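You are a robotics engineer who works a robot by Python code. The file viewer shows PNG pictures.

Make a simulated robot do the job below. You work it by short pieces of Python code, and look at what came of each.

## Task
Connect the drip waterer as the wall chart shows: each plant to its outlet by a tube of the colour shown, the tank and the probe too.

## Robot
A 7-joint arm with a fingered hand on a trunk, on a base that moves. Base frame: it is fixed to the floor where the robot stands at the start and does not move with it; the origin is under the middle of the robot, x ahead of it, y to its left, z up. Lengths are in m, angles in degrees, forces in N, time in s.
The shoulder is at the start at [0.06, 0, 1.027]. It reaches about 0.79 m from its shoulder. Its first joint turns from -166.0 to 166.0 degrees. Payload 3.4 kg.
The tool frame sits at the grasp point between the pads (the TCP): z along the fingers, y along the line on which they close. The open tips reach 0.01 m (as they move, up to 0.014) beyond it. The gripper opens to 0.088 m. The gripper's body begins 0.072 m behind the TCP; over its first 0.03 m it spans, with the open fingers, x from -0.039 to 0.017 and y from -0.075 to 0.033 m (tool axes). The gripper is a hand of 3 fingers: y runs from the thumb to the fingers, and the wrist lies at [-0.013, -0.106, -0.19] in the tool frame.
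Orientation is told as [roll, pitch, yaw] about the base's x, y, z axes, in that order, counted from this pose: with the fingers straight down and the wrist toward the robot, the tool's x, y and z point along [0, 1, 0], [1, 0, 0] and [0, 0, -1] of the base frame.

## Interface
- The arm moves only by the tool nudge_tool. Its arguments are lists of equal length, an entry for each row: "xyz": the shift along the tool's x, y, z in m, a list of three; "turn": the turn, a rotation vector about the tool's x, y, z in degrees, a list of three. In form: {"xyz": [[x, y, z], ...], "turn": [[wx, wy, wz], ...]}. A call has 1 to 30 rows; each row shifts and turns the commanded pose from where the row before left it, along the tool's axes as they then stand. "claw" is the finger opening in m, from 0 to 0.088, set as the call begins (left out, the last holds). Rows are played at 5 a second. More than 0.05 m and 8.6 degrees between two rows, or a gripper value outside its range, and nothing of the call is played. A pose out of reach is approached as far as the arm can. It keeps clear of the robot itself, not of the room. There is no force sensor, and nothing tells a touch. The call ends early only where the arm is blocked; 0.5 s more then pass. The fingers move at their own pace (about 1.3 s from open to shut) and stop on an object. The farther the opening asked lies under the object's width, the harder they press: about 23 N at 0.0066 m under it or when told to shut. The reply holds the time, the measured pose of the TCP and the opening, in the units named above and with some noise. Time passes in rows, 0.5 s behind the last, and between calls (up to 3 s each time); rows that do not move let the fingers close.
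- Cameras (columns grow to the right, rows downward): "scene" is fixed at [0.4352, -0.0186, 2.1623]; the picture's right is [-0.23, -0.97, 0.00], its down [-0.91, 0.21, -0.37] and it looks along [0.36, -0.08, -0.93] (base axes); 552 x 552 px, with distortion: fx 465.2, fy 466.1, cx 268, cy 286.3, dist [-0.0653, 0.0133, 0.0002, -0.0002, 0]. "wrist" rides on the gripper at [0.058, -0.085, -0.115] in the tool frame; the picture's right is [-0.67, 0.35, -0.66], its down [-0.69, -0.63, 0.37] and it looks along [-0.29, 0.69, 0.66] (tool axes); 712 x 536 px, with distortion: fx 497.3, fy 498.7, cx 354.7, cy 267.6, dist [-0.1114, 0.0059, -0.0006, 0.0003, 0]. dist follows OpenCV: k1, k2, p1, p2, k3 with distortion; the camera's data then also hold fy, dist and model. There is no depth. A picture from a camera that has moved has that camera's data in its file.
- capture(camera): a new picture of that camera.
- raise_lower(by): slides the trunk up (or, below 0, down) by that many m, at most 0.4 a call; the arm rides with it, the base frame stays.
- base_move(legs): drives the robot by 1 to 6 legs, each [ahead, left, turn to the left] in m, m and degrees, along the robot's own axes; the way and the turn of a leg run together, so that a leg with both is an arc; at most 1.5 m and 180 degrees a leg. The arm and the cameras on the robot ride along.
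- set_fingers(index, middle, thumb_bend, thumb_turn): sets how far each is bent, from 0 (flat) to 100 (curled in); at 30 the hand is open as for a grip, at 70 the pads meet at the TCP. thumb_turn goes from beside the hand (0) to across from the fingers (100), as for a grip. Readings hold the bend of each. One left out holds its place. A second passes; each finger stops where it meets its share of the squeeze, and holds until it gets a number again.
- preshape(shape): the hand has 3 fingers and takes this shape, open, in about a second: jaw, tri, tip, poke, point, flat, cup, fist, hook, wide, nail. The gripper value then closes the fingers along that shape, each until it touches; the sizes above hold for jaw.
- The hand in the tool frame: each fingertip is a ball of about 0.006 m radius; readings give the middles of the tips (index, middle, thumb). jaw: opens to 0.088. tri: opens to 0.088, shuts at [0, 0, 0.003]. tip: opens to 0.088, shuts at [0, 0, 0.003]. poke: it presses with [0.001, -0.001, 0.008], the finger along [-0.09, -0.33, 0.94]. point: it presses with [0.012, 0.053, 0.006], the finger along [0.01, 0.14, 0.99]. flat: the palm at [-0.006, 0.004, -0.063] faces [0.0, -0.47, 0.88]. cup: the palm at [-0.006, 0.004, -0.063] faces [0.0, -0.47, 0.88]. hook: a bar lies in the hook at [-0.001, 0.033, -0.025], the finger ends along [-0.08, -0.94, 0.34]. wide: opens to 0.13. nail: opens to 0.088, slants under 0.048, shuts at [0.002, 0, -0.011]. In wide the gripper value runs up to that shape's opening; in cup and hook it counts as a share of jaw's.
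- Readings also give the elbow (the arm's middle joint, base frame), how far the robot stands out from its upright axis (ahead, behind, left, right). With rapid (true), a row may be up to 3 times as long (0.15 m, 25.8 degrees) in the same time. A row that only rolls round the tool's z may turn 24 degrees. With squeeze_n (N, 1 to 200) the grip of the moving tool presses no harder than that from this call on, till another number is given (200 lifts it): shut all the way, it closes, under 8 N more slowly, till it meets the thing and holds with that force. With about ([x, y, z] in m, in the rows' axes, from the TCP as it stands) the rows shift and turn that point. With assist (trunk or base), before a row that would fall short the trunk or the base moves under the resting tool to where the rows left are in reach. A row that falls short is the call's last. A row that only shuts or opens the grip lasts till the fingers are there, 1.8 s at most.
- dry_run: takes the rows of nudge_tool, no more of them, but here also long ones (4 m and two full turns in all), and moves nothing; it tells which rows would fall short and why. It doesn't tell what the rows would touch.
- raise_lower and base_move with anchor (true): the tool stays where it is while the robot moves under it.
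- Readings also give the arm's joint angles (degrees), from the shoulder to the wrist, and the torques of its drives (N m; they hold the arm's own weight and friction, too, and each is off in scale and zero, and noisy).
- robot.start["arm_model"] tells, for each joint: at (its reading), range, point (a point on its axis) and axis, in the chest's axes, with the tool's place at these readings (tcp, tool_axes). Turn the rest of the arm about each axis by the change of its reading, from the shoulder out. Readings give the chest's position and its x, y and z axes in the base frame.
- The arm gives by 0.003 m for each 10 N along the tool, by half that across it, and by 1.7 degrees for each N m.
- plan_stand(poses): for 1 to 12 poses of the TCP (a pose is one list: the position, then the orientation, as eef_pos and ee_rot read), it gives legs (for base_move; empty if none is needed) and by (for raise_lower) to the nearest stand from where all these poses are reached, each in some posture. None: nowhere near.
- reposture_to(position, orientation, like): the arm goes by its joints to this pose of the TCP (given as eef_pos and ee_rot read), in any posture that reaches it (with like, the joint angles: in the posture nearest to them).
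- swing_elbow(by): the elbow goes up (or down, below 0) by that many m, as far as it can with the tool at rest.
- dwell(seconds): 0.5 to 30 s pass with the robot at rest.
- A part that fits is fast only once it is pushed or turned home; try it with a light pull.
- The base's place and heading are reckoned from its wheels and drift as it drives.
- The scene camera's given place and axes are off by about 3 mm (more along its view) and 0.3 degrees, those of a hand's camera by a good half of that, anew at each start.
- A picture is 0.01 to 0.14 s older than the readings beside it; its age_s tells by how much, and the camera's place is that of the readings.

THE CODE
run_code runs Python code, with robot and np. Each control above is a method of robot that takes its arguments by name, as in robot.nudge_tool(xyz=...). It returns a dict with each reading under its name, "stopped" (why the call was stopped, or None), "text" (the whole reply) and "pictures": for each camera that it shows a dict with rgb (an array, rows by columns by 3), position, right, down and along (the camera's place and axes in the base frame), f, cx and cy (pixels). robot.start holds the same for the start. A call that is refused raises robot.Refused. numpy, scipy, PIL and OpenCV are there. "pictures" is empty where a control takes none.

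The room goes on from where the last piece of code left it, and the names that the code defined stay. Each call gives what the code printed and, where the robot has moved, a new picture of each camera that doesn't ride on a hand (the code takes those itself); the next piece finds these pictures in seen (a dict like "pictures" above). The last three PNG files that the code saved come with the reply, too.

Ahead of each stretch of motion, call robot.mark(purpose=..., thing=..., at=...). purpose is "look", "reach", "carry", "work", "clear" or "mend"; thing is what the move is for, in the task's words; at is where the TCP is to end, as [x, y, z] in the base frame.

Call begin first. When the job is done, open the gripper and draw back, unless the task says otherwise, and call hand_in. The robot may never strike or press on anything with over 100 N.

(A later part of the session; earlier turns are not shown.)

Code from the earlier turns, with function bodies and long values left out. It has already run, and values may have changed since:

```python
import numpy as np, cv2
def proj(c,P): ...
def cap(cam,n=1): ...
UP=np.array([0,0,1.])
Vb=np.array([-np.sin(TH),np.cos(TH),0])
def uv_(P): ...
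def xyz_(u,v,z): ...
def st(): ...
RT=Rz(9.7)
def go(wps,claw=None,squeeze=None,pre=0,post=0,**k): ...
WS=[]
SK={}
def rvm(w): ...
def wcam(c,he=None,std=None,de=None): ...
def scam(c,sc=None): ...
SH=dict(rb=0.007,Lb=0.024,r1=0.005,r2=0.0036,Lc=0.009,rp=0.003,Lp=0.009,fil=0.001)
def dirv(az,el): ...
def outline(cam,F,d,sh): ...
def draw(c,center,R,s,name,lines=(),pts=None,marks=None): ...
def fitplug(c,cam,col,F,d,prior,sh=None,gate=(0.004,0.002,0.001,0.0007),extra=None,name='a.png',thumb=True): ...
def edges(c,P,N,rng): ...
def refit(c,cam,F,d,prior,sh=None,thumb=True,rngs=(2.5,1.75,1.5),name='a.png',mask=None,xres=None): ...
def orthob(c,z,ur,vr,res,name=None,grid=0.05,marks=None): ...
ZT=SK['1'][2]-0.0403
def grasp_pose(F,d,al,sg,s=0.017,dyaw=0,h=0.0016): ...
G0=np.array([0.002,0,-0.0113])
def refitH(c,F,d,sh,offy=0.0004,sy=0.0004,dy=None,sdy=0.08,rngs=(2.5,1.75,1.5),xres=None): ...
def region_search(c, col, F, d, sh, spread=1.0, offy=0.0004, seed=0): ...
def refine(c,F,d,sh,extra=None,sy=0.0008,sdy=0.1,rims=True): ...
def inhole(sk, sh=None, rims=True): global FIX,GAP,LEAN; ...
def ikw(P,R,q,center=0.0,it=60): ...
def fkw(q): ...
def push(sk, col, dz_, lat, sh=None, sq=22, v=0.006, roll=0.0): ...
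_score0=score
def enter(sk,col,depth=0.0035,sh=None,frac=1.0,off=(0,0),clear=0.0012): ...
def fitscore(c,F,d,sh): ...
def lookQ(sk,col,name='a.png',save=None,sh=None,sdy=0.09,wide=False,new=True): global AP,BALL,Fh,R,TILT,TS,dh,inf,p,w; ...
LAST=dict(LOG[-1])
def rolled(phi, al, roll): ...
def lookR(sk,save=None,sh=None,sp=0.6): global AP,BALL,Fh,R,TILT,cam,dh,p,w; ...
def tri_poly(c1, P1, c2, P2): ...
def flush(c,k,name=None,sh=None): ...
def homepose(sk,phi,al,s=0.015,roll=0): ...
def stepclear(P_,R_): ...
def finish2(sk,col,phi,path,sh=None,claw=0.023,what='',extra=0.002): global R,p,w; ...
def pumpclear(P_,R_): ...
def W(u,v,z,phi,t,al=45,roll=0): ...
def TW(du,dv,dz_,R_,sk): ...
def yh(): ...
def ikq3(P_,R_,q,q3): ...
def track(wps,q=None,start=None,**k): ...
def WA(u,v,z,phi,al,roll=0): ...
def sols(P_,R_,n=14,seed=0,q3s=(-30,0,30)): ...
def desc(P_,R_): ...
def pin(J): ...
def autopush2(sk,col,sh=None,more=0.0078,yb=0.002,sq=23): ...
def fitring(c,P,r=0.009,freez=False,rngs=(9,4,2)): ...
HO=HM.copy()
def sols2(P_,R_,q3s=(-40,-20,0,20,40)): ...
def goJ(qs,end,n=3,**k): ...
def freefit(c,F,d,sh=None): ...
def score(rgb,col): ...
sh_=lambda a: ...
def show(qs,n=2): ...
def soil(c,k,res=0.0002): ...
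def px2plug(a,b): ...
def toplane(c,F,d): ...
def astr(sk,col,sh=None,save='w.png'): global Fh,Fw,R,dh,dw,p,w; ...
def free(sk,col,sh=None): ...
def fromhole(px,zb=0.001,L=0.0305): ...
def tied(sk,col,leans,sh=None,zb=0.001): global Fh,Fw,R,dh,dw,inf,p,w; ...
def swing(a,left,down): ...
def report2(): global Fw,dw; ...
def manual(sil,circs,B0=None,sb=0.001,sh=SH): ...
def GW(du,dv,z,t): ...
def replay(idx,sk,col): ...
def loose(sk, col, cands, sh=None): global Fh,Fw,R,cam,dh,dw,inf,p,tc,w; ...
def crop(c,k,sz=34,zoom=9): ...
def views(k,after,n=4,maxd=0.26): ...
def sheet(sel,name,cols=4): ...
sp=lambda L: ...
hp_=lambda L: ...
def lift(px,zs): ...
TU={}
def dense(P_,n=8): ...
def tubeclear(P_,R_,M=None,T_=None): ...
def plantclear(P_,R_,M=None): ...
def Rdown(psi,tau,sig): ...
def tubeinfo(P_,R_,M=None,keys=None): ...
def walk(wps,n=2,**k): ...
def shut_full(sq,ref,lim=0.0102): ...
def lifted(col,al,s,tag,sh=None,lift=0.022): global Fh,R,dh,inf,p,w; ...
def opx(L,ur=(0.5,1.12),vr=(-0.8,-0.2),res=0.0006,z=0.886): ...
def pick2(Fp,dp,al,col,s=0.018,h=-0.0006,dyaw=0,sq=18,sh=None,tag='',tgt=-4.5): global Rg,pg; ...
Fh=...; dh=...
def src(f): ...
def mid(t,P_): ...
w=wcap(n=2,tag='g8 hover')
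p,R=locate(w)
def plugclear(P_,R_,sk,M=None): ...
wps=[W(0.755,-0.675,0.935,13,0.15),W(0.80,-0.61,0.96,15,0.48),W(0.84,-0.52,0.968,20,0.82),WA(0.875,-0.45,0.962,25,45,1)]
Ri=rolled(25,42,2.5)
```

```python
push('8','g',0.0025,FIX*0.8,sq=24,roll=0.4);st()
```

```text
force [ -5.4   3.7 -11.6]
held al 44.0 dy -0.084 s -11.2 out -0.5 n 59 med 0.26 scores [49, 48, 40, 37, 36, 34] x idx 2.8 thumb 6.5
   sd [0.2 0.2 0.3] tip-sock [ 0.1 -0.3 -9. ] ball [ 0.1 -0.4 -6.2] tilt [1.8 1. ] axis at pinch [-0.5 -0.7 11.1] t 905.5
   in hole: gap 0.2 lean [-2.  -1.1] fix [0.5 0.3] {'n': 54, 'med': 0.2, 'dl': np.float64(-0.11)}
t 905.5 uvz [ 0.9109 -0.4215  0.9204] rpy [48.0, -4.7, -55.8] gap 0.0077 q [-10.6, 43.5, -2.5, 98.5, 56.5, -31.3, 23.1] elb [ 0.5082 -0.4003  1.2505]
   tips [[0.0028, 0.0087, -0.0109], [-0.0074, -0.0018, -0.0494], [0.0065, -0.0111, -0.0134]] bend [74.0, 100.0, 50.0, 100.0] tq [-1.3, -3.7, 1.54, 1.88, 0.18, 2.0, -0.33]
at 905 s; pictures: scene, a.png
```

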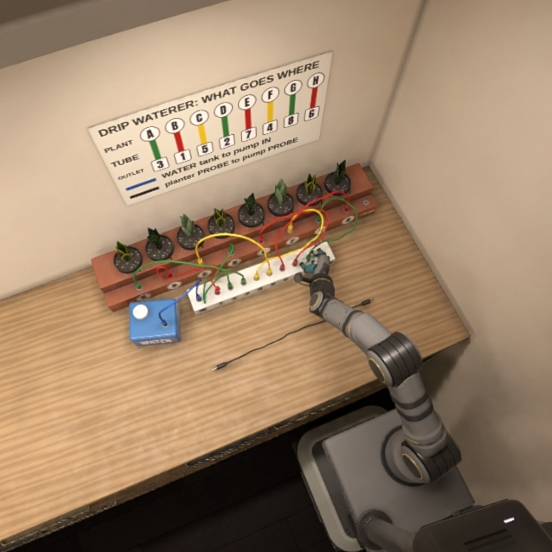

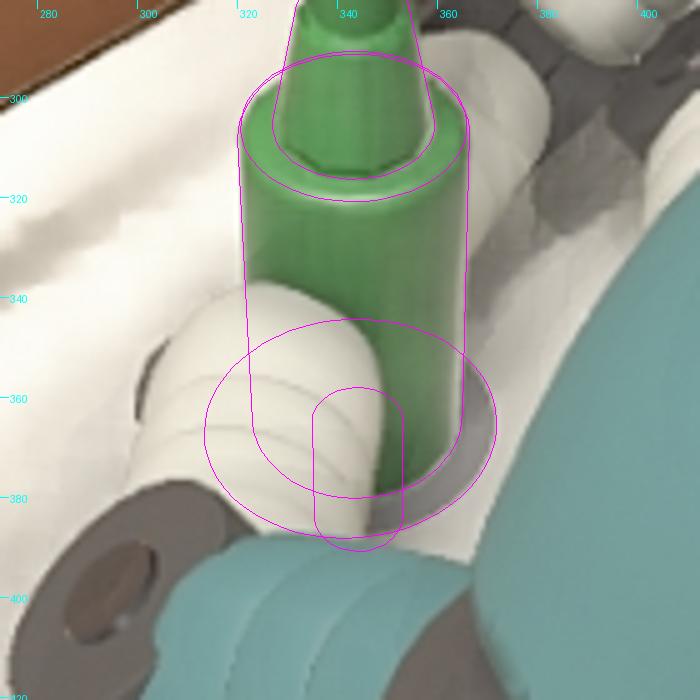

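```python
print(pumpclear(p,R));push('8','g',0.0015,FIX*0.8,sq=24);st()
```

```text
(np.float64(0.0014), array([ 0.002, -0.015, -0.011,  0.006]))
force [ -5.4   3.7 -13.4]
held al 43.1 dy -0.084 s -11.0 out -0.5 n 61 med 0.18 scores [51, 48, 48, 48, 48, 43] x idx 2.8 thumb 6.5
   sd [0.2 0.2 0.3] tip-sock [ 0.  -0.3 -9.1] ball [-0.  -0.3 -6.3] tilt [1.  0.5] axis at pinch [-0.3 -0.5 10.9] t 906.0
   in hole: gap 0.0 lean [-1.  -0.6] fix [0.2 0.1] {'n': 58, 'med': 0.17, 'dl': np.float64(-0.09)}
t 906.0 uvz [ 0.9111 -0.4213  0.9201] rpy [48.0, -4.8, -55.8] gap 0.0076 q [-10.6, 43.6, -2.5, 98.4, 56.6, -31.4, 23.1] elb [ 0.5106 -0.4033  1.2507]
   tips [[0.0028, 0.0087, -0.0109], [-0.0074, -0.0018, -0.0494], [0.0065, -0.0111, -0.0134]] bend [74.0, 100.0, 50.0, 100.0] tq [-0.85, -2.74, 1.95, 2.59, 0.25, 2.27, -0.38]
at 906 s; pictures: scene, a.png
```

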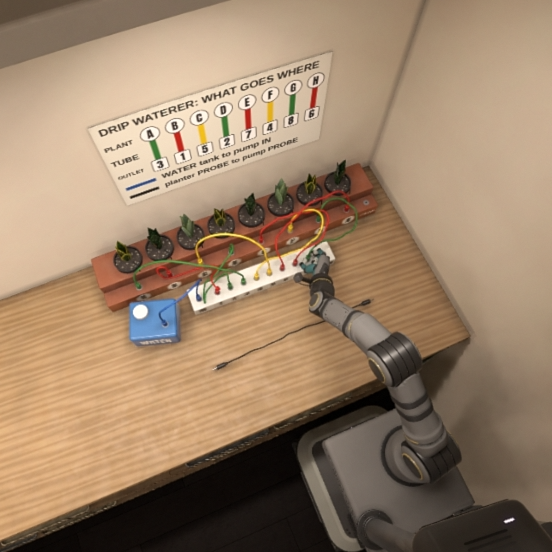

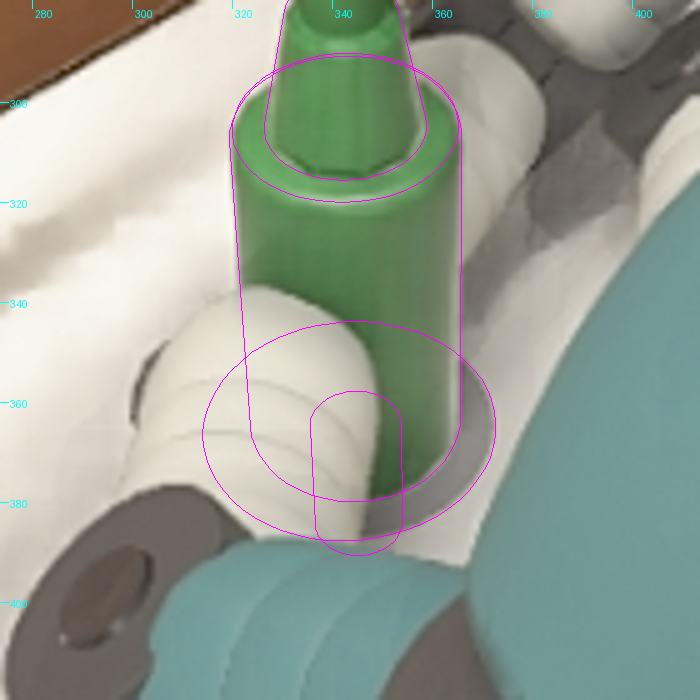

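```python
ok=finish2('8','g',25,[(0.02,0.004,0),(0.05,0.018,0),(0.085,0.04,0)],claw=0.018,what='green tube plug in outlet 8',extra=0.0012)
if ok:
    for k in ['8','7','G','H','F']:
        try: flush(w,k,name='f.png' if k=='8' else None)
        except Exception as e: print(k,'not in view')
```

```text
pull [-5.1  1.7 -0.5]
held al 43.1 dy -0.075 s -10.9 out -1.5 n 62 med 0.28 scores [52, 49, 47, 47, 44, 43] x idx 2.5 thumb 3.5
   sd [0.2 0.2 0.3] tip-sock [ 0.5  0.2 -9.7] ball [ 0.5  0.2 -6.9] tilt [0.8 0.1] axis at pinch [ 0.3  0.2 10.2] t 907.0
   in hole: gap -0.5 lean [-0.8  0.1] fix [ 0.2 -0. ] {'n': 58, 'med': 0.32, 'dl': np.float64(-0.17)}
t 910.0 uvz [ 0.8313 -0.4555  0.9598] rpy [47.7, -4.5, -55.6] gap 0.0181 q [-6.5, 24.7, -2.2, 121.4, 45.6, -32.2, 31.4] elb [ 0.4498 -0.4236  1.3071]
   tips [[0.0019, 0.014, -0.0099], [-0.0072, -0.0031, -0.0395], [0.0018, -0.0156, -0.0108]] bend [71.0, 93.0, 50.0, 100.0] tq [1.37, -9.64, -0.82, -3.42, -0.07, -0.48, -0.05]
standing: gap -0.1 tilt [ 3.7 -1.5] rear [-1.4  0.6 24.1] 79 0.21 [0.31 0.05 0.28 0.66 0.53]
8 ring off [ 0. -0.] r 9.0 40 | gap -0.4 tilt [ 0.2 -0.7] 74 0.21
7 ring off [-0.  0.] r 8.9 40 | gap -0.3 tilt [0.1 0.7] 73 0.28
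G ring off [ 1.6 -0.7] r 9.3 25 | gap -1.3 tilt [ 0.1 -0. ] 75 0.24
H ring off [ 2.1 -0.9] r 8.9 32 | gap -1.3 tilt [1.  1.2] 101 0.16
F ring off [ 0.1 -0.1] r 9.0 15 | gap 0.1 tilt [0.2 1.7] 74 0.19
at 910 s; pictures: scene, w.png, a.png, f.png
```

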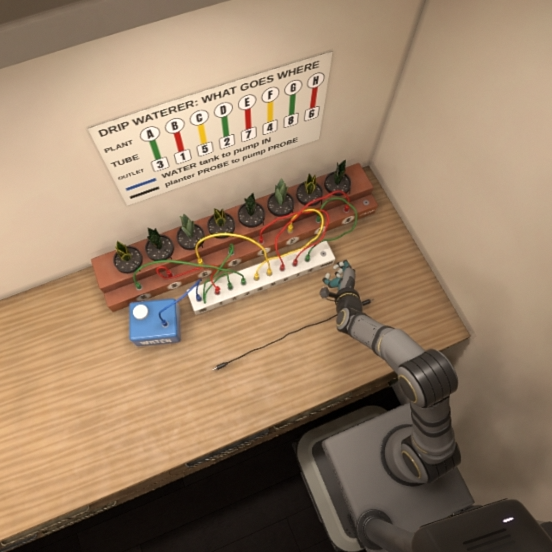

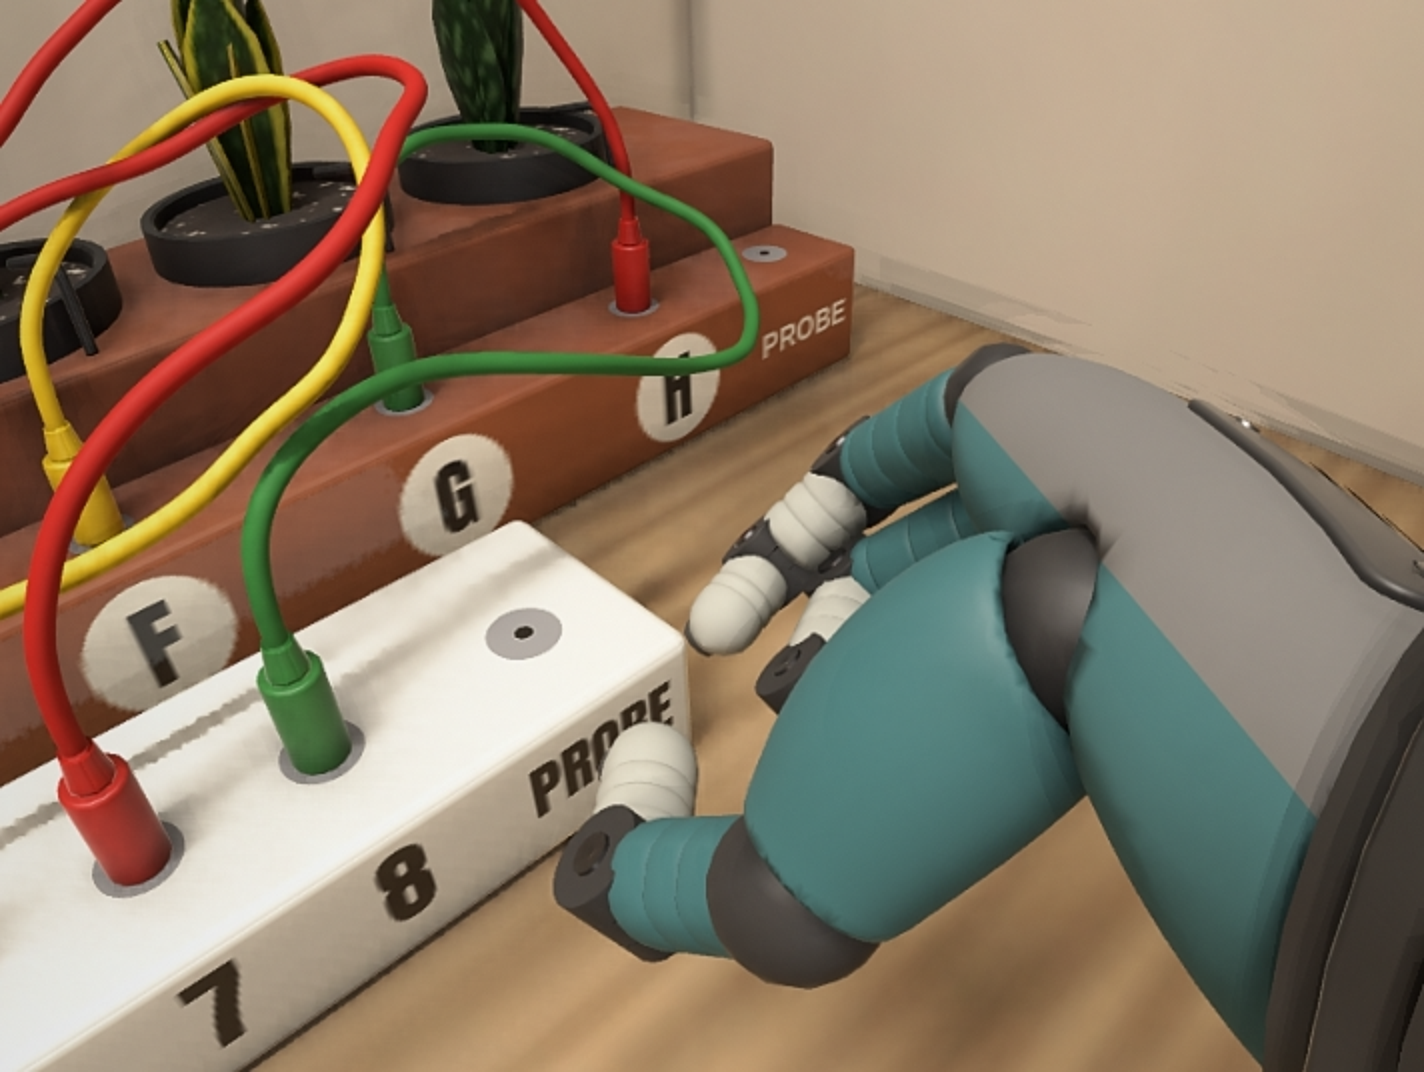

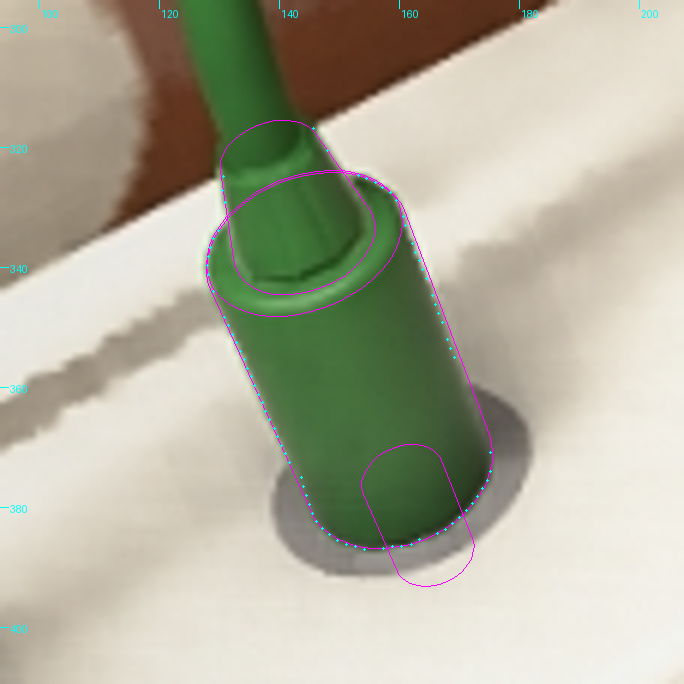

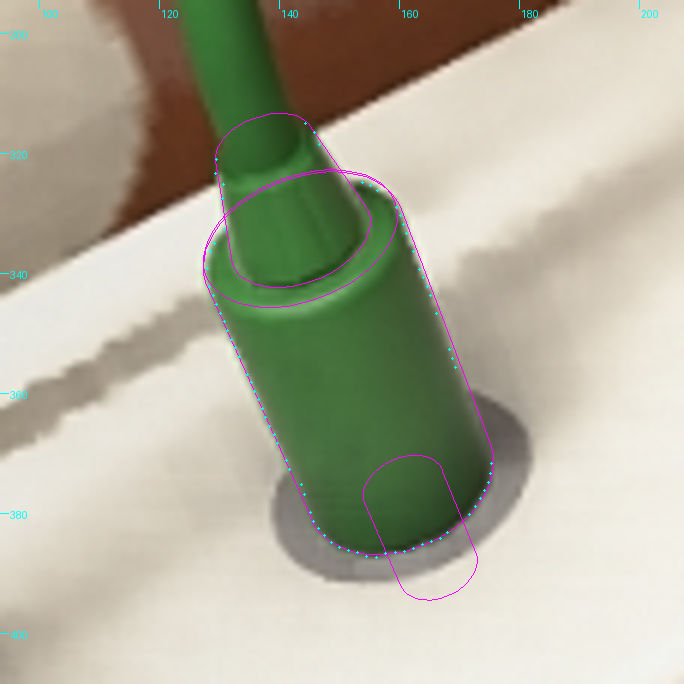

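```python
S=scam(cap('scene',8));orthob(S,ZT+0.006,(0.62,1.15),(-0.8,0.02),0.0007,'o.png')
draw(S['rgb'],proj(S,xyz_(0.97,-0.54,0.96)),50,10,'b.png',[])
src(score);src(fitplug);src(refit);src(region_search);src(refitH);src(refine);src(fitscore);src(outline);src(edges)
```

```text
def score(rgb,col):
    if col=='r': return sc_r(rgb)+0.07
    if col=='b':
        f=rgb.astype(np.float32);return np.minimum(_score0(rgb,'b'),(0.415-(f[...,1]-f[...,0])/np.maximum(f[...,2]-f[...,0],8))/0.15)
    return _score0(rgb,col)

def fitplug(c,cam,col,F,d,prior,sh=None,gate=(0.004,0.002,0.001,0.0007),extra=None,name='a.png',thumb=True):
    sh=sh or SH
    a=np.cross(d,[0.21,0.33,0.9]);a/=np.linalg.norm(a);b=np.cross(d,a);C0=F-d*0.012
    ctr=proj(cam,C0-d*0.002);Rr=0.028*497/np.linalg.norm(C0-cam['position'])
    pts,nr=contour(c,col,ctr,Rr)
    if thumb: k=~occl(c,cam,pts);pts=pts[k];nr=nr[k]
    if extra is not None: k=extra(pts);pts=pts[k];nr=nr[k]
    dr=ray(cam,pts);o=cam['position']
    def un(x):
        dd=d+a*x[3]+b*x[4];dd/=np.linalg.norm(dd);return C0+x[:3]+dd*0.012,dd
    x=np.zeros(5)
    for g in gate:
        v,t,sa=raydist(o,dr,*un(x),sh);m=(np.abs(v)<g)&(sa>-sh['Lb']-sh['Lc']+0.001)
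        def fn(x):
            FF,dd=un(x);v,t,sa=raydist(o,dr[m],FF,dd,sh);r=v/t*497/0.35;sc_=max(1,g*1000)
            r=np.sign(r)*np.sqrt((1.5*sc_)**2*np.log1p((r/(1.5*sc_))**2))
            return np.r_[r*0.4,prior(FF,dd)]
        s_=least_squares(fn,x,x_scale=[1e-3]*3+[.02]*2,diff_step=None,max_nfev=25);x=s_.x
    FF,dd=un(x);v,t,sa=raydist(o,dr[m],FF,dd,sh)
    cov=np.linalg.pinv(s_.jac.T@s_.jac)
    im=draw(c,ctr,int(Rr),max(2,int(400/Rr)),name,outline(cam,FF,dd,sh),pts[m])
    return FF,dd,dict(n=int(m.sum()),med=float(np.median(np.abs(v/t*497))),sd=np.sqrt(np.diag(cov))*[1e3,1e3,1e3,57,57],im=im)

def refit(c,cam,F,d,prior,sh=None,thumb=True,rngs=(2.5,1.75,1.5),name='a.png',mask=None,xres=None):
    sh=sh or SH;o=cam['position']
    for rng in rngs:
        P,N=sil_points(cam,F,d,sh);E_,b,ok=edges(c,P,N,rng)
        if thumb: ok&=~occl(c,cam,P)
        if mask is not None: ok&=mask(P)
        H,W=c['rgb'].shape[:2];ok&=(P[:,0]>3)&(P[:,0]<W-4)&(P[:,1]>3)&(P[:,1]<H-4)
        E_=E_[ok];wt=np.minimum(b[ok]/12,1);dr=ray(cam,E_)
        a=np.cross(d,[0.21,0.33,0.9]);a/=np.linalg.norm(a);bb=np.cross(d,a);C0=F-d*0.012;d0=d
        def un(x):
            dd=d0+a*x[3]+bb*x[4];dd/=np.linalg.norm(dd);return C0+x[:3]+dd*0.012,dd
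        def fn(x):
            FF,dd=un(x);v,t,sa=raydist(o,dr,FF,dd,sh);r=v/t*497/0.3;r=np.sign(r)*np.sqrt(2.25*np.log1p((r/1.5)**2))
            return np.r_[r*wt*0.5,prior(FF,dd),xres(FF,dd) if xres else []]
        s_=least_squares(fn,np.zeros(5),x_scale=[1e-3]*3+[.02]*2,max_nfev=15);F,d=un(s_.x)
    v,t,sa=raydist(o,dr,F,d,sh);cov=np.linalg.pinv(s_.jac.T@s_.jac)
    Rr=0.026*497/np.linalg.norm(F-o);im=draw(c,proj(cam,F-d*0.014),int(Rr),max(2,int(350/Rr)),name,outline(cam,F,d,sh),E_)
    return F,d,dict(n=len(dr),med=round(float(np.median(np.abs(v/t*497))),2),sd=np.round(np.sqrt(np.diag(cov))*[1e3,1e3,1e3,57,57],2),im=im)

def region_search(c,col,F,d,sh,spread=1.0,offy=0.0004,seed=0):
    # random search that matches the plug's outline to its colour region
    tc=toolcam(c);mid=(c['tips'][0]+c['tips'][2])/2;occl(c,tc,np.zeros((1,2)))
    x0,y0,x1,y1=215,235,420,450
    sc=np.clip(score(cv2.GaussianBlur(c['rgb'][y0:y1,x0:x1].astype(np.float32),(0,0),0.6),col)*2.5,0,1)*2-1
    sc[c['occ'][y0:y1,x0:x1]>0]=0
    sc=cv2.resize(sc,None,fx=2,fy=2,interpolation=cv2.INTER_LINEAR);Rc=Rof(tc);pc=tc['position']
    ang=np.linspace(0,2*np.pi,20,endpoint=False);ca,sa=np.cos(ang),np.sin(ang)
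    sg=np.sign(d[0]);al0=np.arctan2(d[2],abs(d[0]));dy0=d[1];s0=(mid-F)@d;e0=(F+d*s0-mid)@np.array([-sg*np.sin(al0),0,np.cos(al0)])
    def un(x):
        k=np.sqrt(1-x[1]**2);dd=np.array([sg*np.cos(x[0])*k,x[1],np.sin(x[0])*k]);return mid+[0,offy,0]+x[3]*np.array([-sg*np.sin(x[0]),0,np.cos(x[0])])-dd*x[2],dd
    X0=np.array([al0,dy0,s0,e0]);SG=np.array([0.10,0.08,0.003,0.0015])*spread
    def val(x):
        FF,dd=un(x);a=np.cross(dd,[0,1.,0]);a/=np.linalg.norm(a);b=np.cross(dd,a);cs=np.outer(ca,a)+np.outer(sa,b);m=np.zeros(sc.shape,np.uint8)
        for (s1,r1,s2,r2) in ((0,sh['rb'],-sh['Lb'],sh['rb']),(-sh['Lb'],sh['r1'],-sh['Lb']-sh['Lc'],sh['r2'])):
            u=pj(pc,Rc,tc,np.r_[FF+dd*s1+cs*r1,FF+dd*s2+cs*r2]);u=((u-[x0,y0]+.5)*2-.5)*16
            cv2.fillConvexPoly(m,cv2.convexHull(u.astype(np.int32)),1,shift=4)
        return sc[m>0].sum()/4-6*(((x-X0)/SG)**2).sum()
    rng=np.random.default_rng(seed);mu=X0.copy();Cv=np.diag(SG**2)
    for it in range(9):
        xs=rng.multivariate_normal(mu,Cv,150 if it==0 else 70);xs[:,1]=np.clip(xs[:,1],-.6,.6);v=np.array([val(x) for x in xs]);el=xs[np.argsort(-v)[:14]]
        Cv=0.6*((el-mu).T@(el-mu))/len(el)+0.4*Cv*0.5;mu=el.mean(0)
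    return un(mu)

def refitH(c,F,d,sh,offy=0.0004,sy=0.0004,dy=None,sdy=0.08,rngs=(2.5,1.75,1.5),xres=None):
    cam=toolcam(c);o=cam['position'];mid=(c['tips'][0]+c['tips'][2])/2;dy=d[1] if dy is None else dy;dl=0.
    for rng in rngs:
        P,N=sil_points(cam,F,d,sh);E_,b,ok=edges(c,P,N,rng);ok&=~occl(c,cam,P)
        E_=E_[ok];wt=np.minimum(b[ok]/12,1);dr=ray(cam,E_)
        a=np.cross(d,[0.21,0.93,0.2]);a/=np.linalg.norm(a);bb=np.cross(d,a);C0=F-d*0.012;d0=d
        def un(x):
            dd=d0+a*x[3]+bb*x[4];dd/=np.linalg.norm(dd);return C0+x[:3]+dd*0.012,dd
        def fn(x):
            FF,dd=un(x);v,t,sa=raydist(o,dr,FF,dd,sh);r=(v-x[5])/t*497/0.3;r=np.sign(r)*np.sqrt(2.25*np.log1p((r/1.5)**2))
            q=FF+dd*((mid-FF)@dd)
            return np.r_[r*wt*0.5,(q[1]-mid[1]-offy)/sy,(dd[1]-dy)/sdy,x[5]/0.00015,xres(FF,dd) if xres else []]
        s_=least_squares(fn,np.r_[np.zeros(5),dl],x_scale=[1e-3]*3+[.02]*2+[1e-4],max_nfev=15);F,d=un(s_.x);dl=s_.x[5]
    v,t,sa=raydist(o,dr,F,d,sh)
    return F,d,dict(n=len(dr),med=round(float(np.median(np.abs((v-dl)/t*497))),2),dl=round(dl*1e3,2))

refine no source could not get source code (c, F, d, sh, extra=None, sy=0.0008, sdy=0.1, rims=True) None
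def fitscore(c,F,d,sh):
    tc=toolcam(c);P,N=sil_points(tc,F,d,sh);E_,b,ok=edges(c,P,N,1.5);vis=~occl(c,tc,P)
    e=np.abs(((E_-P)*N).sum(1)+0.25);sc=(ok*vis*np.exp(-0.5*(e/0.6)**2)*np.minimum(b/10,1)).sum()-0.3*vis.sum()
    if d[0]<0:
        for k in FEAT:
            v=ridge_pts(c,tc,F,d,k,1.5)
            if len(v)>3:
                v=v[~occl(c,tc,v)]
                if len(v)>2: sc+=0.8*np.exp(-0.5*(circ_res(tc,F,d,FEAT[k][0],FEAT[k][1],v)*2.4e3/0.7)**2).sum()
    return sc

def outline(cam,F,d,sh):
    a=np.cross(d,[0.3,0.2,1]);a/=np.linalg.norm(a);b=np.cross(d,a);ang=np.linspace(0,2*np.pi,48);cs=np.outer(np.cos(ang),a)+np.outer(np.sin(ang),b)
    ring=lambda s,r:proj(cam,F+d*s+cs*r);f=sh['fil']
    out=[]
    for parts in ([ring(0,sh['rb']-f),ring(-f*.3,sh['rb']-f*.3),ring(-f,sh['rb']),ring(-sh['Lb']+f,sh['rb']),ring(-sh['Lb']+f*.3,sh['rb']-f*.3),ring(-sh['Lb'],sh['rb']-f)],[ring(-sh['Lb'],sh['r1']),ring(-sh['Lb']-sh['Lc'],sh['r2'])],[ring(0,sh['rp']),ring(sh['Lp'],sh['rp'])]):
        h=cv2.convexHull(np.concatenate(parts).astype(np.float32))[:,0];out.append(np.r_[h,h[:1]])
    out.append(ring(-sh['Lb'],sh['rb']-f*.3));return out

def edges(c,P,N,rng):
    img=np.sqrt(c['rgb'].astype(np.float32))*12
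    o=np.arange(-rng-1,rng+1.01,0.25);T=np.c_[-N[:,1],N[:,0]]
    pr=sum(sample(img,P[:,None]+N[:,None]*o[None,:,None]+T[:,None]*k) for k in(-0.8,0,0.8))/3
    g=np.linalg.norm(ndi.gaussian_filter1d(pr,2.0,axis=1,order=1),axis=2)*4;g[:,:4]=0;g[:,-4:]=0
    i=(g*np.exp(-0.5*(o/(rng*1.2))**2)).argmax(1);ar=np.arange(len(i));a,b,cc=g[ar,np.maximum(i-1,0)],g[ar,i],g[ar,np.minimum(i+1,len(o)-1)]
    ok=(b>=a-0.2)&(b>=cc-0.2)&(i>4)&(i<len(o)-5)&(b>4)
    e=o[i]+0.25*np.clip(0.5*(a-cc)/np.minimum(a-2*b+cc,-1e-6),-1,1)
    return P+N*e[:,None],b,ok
at 910 s; pictures: o.png, b.png
```

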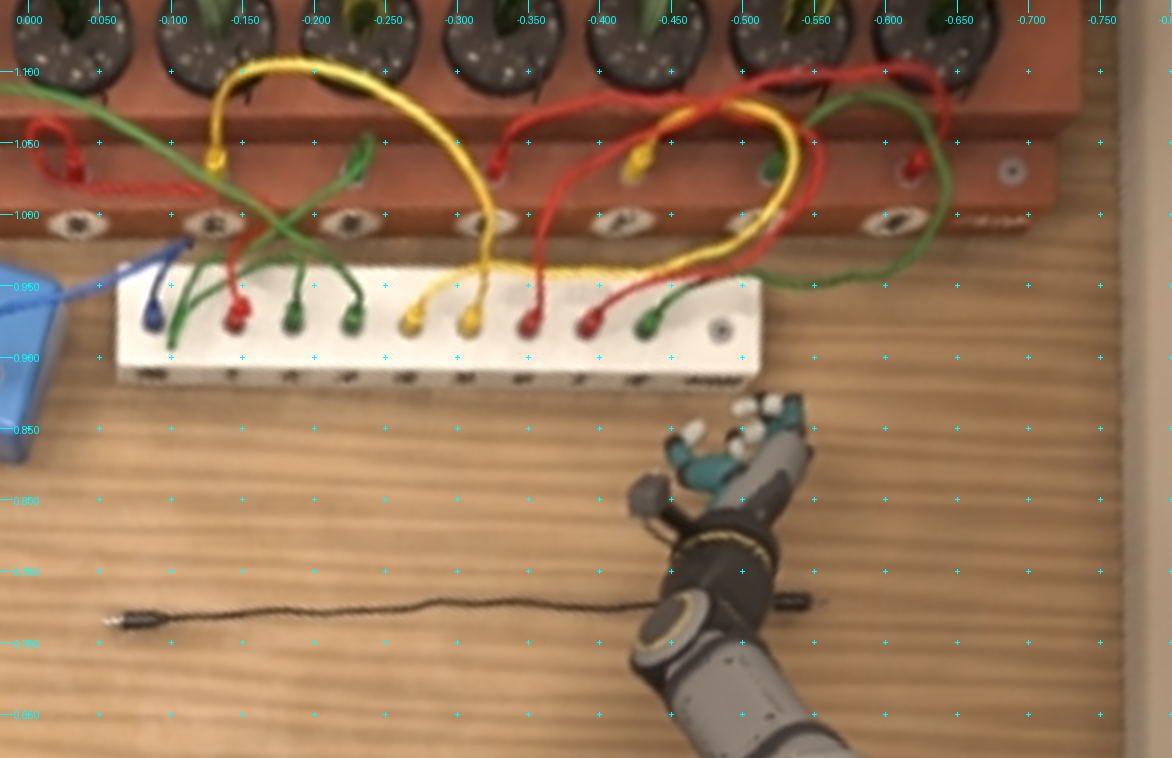

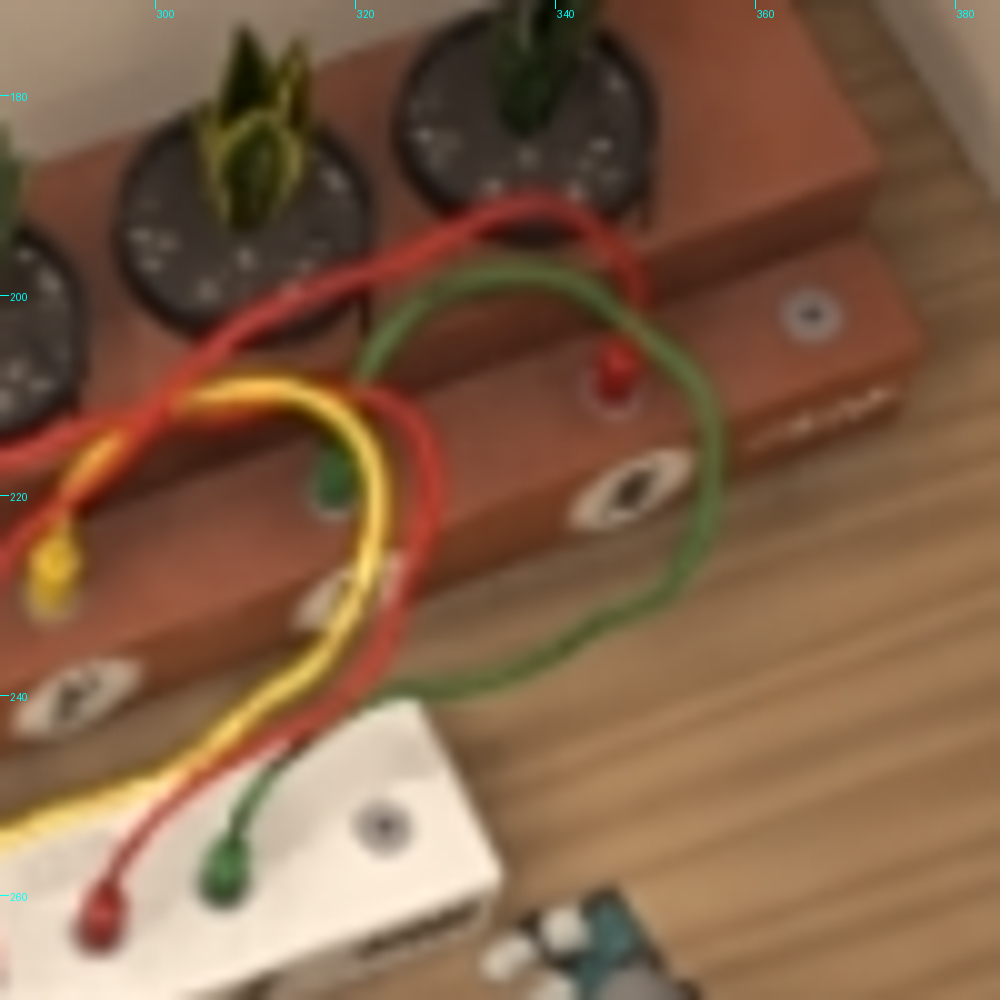

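```python
cw=wcam(w,de=w['de'])
Pw=np.array([(278,650),(255,580),(254,510),(285,440),(350,395),(420,368),(520,362),(620,366),(700,362),(745,345),(750,300),(725,240),(690,212),(620,182),(560,145),(490,130),(420,142),(385,190),(378,250),(385,305)])/2.
Ps=np.array([(232,835),(265,780),(320,730),(390,692),(470,690),(540,665),(600,625),(665,595),(705,530),(712,440),(690,375),(630,320),(570,280),(510,270),(440,290),(385,340),(355,400),(338,450)])/10.
c0=proj(S,xyz_(0.97,-0.54,0.96));Ps=Ps+np.round(c0)-50
print(c0,Ps[0],proj(S,SK['8']+UP*0.032),Ps[-1],proj(S,SK['G']+UP*0.032))
Ps+=proj(S,SK['8']+UP*0.032)-Ps[0]
X,e=tri_poly(cw,Pw,S,Ps);L=np.array([uv_(x) for x in X]);print(np.c_[L,e].round(3));print(list(TU.keys()))
TU['G8']=L
for phi in (15,22,29,33):
    P_,R_=homepose('PR',phi,45,s=0.015);print('PR',phi,desc(P_,R_),stepclear(P_,R_),plugclear(P_,R_,'H'),'vmin %.3f'%min(uv_(P_+R_@m[:3])[1]-m[3] for m in HO),tubeinfo(P_,R_,keys=['G8']));sols2(P_,R_,q3s=(-20,0,20))
for phi in (15,22,29):
    P_,R_=homepose('pr',phi,45,s=0.015);print('pr',phi,plugclear(P_,R_,'8'),tubeinfo(P_,R_,keys=['G8']))
```

```text
[335.4125 221.2967] [308.2 254.5] [307.8253 254.496 ] [318.8 216. ] [319.1177 214.2143]
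[[ 0.903 -0.42   0.958  0.   ]
 [ 0.905 -0.429  0.984  0.   ]
 [ 0.911 -0.448  0.99   0.   ]
 [ 0.916 -0.473  0.986  0.   ]
 [ 0.911 -0.496  0.979  0.   ]
 [ 0.915 -0.523  0.967  0.   ]
 [ 0.926 -0.55   0.954  0.   ]
 [ 0.93  -0.574  0.949  0.   ]
 [ 0.943 -0.593  0.953  0.002]
 [ 0.966 -0.605  0.961  0.   ]
 [ 0.985 -0.606  0.967  0.   ]
 [ 1.005 -0.594  0.976  0.   ]
 [ 1.017 -0.578  0.99   0.   ]
 [ 1.023 -0.56   0.997  0.   ]
 [ 1.023 -0.538  1.     0.001]
 [ 1.018 -0.518  0.992  0.   ]
 [ 1.012 -0.508  0.973  0.   ]
 [ 1.004 -0.5    0.963  0.003]]
['C5', 'H6', 'F4', 'E', 'G']
PR 15 pos [ 1.01  -0.668  0.945] phi 15 roll 0 plugdown 85 cam [ 0.955 -0.596  1.058] tank 0.537 pump 0.127 0.010042261324126006 0.0252 vmin -0.722 
   [[10, -20, -4, 19, 87], [16, 0, -36, 21, 102], [23, 20, -63, 25, 111]]
   [[10, -20, 176, -19, -93], [16, 0, 144, -21, -78], [23, 20, 117, -25, -69]]
PR 22 pos [ 1.01  -0.668  0.945] phi 22 roll 0 plugdown 85 cam [ 0.946 -0.603  1.058] tank 0.546 pump 0.128 0.007865972384976223 0.0282 vmin -0.722 
   [[12, -20, -160, -17, 239], [19, 0, -16, 16, 78], [25, 20, -49, 19, 92]]
   [[12, -20, 20, 17, 59], [19, 0, 164, -16, -102], [25, 20, 131, -19, -88]]
PR 29 pos [ 1.01  -0.668  0.945] phi 29 roll 0 plugdown 85 cam [ 0.939 -0.611  1.058] tank 0.557 pump 0.130 0.0033182376438778485 0.0317 vmin -0.723 
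   [[15, -20, -139, -20, 214], [21, 0, -170, -18, 228], [26, 20, -24, 18, 63]]
   [[15, -20, 42, 20, 34], [21, 0, 10, 18, 48], [26, 20, 156, -18, -117]]
PR 33 pos [ 1.01  -0.668  0.945] phi 33 roll 0 plugdown 85 cam [ 0.935 -0.616  1.058] tank 0.563 pump 0.132 0.0005977642332535352 0.0339 vmin -0.725 
   [[17, -20, -132, -24, 206], [22, 0, -160, -21, 215], [27, 20, -10, 21, 46]]
   [[17, -20, 48, 23, 26], [22, 0, 20, 21, 35], [27, 20, -10, 21, 46]]
pr 15 0.0101 
pr 22 0.0138 G8 3 part[6, 41, -37] push[0.7, -0.3, 0.7]
pr 29 0.0178 G8 0 part[7, 38, -46] push[0.9, -0.1, 0.5]
at 910 s; pictures: none, as the robot has not moved
```

```python
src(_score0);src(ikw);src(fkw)
dp=RT@dirv(np.radians(93),0);Fp=xyz_(0.716,-0.078,ZT+0.0064)+dp*0.012
for al in (45,40):
  for dy in (0,-6,-12):
    pg,Rg=grasp_pose(Fp,dp,al,-1,s=0.018,dyaw=dy,h=0);print(al,dy,'wrist',uv_(pg+Rg@np.array([-0.013,-0.106,-0.19])),'cam',uv_(pg+Rg@np.array([0.058,-0.085,-0.115])))
    for q3 in (-20,0,20,40):
        q,e=ikq3(pg,Rg,[-30,70,0,50,30,95,140],q3);print('   ',q.round().astype(int),round(e,2))
print(uv_(np.array(LAST['chest position'])) if 'chest position' in LAST else list(LAST.keys()))
```

```text
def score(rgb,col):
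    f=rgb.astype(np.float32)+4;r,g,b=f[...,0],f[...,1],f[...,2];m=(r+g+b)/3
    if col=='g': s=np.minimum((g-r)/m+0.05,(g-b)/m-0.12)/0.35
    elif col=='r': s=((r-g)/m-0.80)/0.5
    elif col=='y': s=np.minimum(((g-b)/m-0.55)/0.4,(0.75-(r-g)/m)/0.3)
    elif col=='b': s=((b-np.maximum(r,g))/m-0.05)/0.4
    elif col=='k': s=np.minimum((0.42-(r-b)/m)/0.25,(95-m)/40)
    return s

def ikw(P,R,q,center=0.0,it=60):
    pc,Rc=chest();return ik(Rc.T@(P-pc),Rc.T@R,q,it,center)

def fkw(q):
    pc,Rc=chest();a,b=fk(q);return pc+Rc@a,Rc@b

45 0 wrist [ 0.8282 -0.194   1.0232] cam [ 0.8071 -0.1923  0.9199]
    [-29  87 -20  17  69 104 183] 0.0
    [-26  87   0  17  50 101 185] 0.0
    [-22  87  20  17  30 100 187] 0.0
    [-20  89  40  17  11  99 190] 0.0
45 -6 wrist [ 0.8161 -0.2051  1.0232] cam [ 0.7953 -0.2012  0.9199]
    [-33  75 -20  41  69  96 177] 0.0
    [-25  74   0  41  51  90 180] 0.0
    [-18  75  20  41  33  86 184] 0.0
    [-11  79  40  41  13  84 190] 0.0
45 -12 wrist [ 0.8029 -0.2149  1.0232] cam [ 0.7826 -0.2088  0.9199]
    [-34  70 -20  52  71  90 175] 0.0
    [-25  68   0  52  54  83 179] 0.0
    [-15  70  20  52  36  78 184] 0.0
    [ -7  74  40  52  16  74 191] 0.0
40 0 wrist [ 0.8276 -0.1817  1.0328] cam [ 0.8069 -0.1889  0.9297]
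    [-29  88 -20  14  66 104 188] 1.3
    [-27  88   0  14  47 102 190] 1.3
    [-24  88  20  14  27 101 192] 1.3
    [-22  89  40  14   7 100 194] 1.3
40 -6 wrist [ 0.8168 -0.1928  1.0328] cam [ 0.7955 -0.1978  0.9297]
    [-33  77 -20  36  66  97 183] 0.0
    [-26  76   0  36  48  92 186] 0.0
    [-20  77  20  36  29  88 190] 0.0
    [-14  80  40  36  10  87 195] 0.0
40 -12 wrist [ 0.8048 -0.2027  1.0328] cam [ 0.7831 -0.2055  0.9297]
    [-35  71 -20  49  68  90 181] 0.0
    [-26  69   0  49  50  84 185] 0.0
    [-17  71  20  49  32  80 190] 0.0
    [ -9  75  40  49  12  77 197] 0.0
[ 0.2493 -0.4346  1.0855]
at 910 s; pictures: none, as the robot has not moved
```

```python
for dzz in (-0.15,-0.08,0,0.08):
  for al,dy,ro in ((45,-6,0),(48,-8,0),(45,-6,8),(45,-6,-8)):
    pg,Rg=grasp_pose(Fp,dp,al,-1,s=0.018,dyaw=dy,h=0);C=pg+Rg@G0;Rg=rvm(dp*np.radians(ro))@Rg;pg=C-Rg@G0;o=[]
    for q3 in (-40,-20,0):
        q,e=ikq3(pg-UP*dzz,Rg,[-30,70,0,50,30,95,140],q3);o.append((q[[3,4,5,6]].round().astype(int).tolist(),round(float(e),1)))
    print(dzz,al,dy,ro,o,'low %.3f'%(min((pg+Rg@m[:3])[2]-m[3] for m in HO if m[2]<-0.05)-ZT))
print([ (i,c['tag'],np.round(c['q']).astype(int).tolist()) for i,c in enumerate(WS) if 'hover' in c.get('tag','')][-14:])
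```

```text
-0.15 45 -6 0 [([38, 86, 111, 189], 0.0), ([38, 69, 105, 190], 0.0), ([38, 52, 101, 193], 0.0)] low 0.022
-0.15 48 -8 0 [([46, 86, 109, 185], 0.0), ([46, 70, 102, 186], 0.0), ([46, 55, 97, 189], 0.0)] low 0.021
-0.15 45 -6 8 [([14, 98, 115, 206], 0.8), ([14, 78, 113, 206], 0.8), ([14, 59, 111, 207], 0.8)] low 0.019
-0.15 45 -6 -8 [([50, 79, 104, 179], 0.0), ([50, 63, 98, 181], 0.0), ([50, 49, 92, 185], 0.0)] low 0.018
-0.08 45 -6 0 [([-16, 96, 106, 209], 0.0), ([44, 68, 100, 182], 0.0), ([44, 51, 95, 185], 0.0)] low 0.022
-0.08 48 -8 0 [([50, 87, 105, 177], 0.0), ([50, 70, 98, 178], 0.0), ([50, 54, 92, 181], 0.0)] low 0.021
-0.08 45 -6 8 [([3, 98, 111, 205], 0.0), ([25, 75, 108, 195], 0.0), ([25, 56, 105, 196], 0.0)] low 0.019
-0.08 45 -6 -8 [([55, 80, 99, 171], 0.0), ([55, 64, 92, 174], 0.0), ([55, 49, 86, 178], 0.0)] low 0.018
0 45 -6 0 [([41, 88, 102, 175], 0.0), ([41, 69, 96, 177], 0.0), ([41, 51, 90, 180], 0.0)] low 0.022
0 48 -8 0 [([47, 91, 101, 171], 0.0), ([47, 72, 94, 173], 0.0), ([47, 54, 88, 176], 0.0)] low 0.021
0 45 -6 8 [([14, 95, 107, 193], 1.0), ([14, 75, 105, 193], 1.0), ([14, 55, 103, 194], 1.0)] low 0.019
0 45 -6 -8 [([54, 84, 95, 165], 0.0), ([54, 67, 87, 167], 0.0), ([54, 49, 81, 171], 0.0)] low 0.018
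0.08 45 -6 0 [([21, 92, 98, 178], 0.0), ([21, 71, 94, 179], 0.0), ([21, 51, 91, 180], 0.0)] low 0.022
0.08 48 -8 0 [([-6, 94, 95, 189], 0.0), ([-6, 74, 96, 189], 0.0), ([33, 54, 87, 174], 0.0)] low 0.021
0.08 45 -6 8 [([14, 95, 100, 186], 6.9), ([14, 75, 98, 186], 6.9), ([14, 54, 96, 187], 6.9)] low 0.019
0.08 45 -6 -8 [([46, 89, 92, 163], 0.0), ([46, 70, 84, 164], 0.0), ([46, 50, 78, 168], 0.0)] low 0.018
[(217, 'red tube for E hover', [-54, 61, -44, 76, 85, 103, 160]), (224, 'green tube for outlet 3 hover', [-111, 53, -66, 122, -15, 41, 48]), (234, 'yellow tube from F hover', [15, 73, -14, 39, -46, 77, 45]), (244, 'green tube for A hover', [-30, 59, -34, 72, 36, 113, 125]), (262, 'yellow tube, near plug hover', [-61, 49, -34, 91, -20, 84, 72]), (274, 'yellow tube, free plug hover', [12, 63, 31, 63, -48, 115, 103]), (287, 'blue tube, right plug hover', [2, 29, 32, 126, -102, 62, 81]), (296, 'blue L hover', [12, 59, 3, 62, 28, 106, 153]), (308, 'blue R2 hover', [2, 25, -16, 126, 75, -36, -92]), (317, 'R3 L hover', [-23, 34, -32, 116, 36, 93, 126]), (329, 'R3 R hover', [10, 64, 1, 54, 155, -113, -85]), (360, 'G2 L hover', [-30, 45, -32, 96, 44, 102, 134]), (371, 'R2 R hover', [-2, 52, 13, 76, 133, -98, -93]), (383, 'g8 hover', [13, 60, 1, 60, 126, -86, -116])]
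at 910 s; pictures: none, as the robot has not moved
```

```python
import types
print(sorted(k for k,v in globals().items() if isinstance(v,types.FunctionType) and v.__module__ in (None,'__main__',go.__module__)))
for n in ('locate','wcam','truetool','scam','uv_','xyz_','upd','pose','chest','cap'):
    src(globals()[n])
for sh_ in (0.10,0.15,0.20,0.25):
    pg,Rg=grasp_pose(Fp,dp,45,-1,s=0.018,dyaw=0,h=0);o=[]
    for q3 in (-30,-10,10):
        q,e=ikq3(pg-Vb*sh_,Rg,[-30,70,0,50,30,95,140],q3);o.append(q[[0,3,4,5,6]].round().astype(int).tolist())
    print(sh_,o)
```

```text
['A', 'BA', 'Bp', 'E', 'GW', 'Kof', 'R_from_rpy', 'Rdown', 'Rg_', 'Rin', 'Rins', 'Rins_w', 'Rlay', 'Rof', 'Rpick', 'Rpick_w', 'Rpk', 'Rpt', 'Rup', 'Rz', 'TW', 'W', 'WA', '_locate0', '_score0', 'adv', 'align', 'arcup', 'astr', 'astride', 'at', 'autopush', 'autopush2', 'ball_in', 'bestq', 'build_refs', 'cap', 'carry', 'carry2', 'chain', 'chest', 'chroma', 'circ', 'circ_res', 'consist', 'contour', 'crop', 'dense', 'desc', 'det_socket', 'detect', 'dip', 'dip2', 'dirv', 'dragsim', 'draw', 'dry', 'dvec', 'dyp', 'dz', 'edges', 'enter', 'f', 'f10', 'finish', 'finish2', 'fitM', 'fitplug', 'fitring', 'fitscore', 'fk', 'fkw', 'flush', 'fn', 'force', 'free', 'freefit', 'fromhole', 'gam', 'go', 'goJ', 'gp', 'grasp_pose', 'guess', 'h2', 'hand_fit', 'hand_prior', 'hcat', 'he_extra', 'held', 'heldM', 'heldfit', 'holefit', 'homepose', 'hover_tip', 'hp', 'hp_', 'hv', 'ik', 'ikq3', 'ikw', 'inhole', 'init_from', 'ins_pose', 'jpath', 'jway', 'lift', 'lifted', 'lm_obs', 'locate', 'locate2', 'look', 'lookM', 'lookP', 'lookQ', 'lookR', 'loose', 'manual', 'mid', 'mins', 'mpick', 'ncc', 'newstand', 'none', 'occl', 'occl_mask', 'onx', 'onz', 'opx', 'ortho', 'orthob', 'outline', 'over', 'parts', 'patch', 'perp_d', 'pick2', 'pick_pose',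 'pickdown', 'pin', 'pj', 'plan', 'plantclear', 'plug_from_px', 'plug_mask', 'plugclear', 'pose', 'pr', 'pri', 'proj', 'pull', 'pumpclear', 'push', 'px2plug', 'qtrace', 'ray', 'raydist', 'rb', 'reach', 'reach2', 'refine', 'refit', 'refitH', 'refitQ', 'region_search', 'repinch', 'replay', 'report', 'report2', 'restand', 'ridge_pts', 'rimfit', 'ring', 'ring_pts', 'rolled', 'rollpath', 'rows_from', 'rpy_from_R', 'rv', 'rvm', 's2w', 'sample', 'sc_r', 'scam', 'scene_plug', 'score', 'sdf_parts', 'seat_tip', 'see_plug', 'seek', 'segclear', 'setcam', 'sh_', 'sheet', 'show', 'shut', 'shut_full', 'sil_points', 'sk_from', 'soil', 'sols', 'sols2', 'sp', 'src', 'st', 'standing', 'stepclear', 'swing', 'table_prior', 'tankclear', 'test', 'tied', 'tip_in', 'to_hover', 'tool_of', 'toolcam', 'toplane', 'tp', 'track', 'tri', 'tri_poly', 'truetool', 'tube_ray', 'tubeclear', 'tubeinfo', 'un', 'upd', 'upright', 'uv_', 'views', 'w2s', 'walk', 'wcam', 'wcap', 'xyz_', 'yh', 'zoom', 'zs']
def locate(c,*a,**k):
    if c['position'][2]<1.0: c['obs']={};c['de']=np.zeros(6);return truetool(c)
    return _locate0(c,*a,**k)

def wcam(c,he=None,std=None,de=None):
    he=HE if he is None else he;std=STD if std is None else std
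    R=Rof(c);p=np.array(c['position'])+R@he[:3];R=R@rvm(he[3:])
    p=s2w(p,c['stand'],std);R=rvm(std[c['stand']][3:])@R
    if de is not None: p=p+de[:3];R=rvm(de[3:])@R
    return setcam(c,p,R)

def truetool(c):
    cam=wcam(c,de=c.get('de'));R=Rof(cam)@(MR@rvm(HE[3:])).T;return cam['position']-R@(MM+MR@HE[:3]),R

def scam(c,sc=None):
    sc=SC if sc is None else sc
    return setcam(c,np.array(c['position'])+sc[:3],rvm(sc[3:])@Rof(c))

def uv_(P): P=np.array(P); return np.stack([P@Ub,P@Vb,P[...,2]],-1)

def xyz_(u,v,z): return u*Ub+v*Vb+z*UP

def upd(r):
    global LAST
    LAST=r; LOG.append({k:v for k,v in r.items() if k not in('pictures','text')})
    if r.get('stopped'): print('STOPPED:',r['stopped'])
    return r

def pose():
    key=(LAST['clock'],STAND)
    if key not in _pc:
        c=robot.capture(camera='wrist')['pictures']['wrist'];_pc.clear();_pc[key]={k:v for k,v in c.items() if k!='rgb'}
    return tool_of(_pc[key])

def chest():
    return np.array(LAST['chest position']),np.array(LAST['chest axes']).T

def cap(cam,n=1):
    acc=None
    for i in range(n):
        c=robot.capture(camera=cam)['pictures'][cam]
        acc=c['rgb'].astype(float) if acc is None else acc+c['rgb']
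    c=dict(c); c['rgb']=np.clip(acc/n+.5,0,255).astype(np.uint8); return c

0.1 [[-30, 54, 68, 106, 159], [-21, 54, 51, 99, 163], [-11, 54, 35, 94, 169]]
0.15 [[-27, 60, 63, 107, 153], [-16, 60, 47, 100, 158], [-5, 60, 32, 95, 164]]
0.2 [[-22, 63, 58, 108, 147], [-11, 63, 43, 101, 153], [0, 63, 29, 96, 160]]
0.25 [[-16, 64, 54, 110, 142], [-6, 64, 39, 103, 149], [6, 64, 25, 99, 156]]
at 910 s; pictures: none, as the robot has not moved
```

```python
pg,Rg=grasp_pose(Fp,dp,45,-1,s=0.018,dyaw=0,h=0);ph=pg+UP*0.045;SHF=Vb*0.15
q0=np.array(LAST['joint angles']);q1,e=ikq3(ph-SHF,Rg,[-20,60,0,60,50,100,158],-12);print(q1.round(),e)
for t in np.linspace(0,1,11):
    qq=q0+(q1-q0)*t;P_,R_=fkw(qq);P_=P_+SHF;X=uv_(P_+HO[:,:3]@R_.T)
    print(qq.round().astype(int),desc(P_,R_),'low %.3f umax %.3f'%((X[:,2]-HO[:,3]).min()-ZT,(X[:,0]+HO[:,3]).max()))
```

```text
[-17.  59. -12.  62.  48. 104. 160.] 2.220446049250313e-13
[ -6  25  -2 121  46 -32  31] pos [ 0.828 -0.307  0.969] phi 25 roll 5 plugdown 89 cam [ 0.753 -0.239  1.073] tank 0.265 pump 0.060 low 0.081 umax 0.844
[ -8  28  -3 115  46 -19  44] pos [ 0.842 -0.275  0.948] phi 23 roll -13 plugdown 72 cam [ 0.777 -0.24   1.073] tank 0.233 pump 0.033 low 0.055 umax 0.858
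[ -9  32  -4 109  46  -5  57] pos [ 0.851 -0.243  0.931] phi 20 roll -30 plugdown 56 cam [ 0.801 -0.242  1.067] tank 0.203 pump 0.016 low 0.028 umax 0.864
[-10  35  -5 103  46   9  70] pos [ 0.853 -0.212  0.918] phi 14 roll -46 plugdown 40 cam [ 0.821 -0.242  1.056] tank 0.175 pump 0.016 low 0.008 umax 0.863
[-11  38  -6  97  47  22  83] pos [ 0.85  -0.181  0.908] phi -2 roll -59 plugdown 25 cam [ 0.838 -0.239  1.04 ] tank 0.151 pump 0.022 low -0.010 umax 0.856
[-12  42  -7  91  47  36  96] pos [ 0.839 -0.153  0.901] phi -35 roll -66 plugdown 13 cam [ 0.849 -0.234  1.021] tank 0.130 pump 0.028 low -0.020 umax 0.861
[-13  45  -8  86  47  49 109] pos [ 0.823 -0.128  0.898] phi -67 roll -60 plugdown 3 cam [ 0.853 -0.225  1.002] tank 0.113 pump 0.035 low -0.021 umax 0.866
[-14  49  -9  80  48  63 121] pos [ 0.802 -0.107  0.899] phi -82 roll -47 plugdown -4 cam [ 0.85  -0.214  0.984] tank 0.100 pump 0.049 low -0.014 umax 0.865
[-15  52 -10  74  48  76 134] pos [ 0.776 -0.092  0.905] phi -87 roll -32 plugdown -7 cam [ 0.84  -0.204  0.971] tank 0.093 pump 0.053 low 0.002 umax 0.856
[-16  56 -11  68  48  90 147] pos [ 0.747 -0.084  0.915] phi -88 roll -16 plugdown -6 cam [ 0.824 -0.196  0.964] tank 0.092 pump 0.056 low 0.023 umax 0.859
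[-17  59 -12  62  48 104 160] pos [ 0.717 -0.084  0.931] phi -87 roll 0 plugdown -2 cam [ 0.807 -0.192  0.965] tank 0.098 pump 0.068 low 0.044 umax 0.870
at 910 s; pictures: none, as the robot has not moved
```

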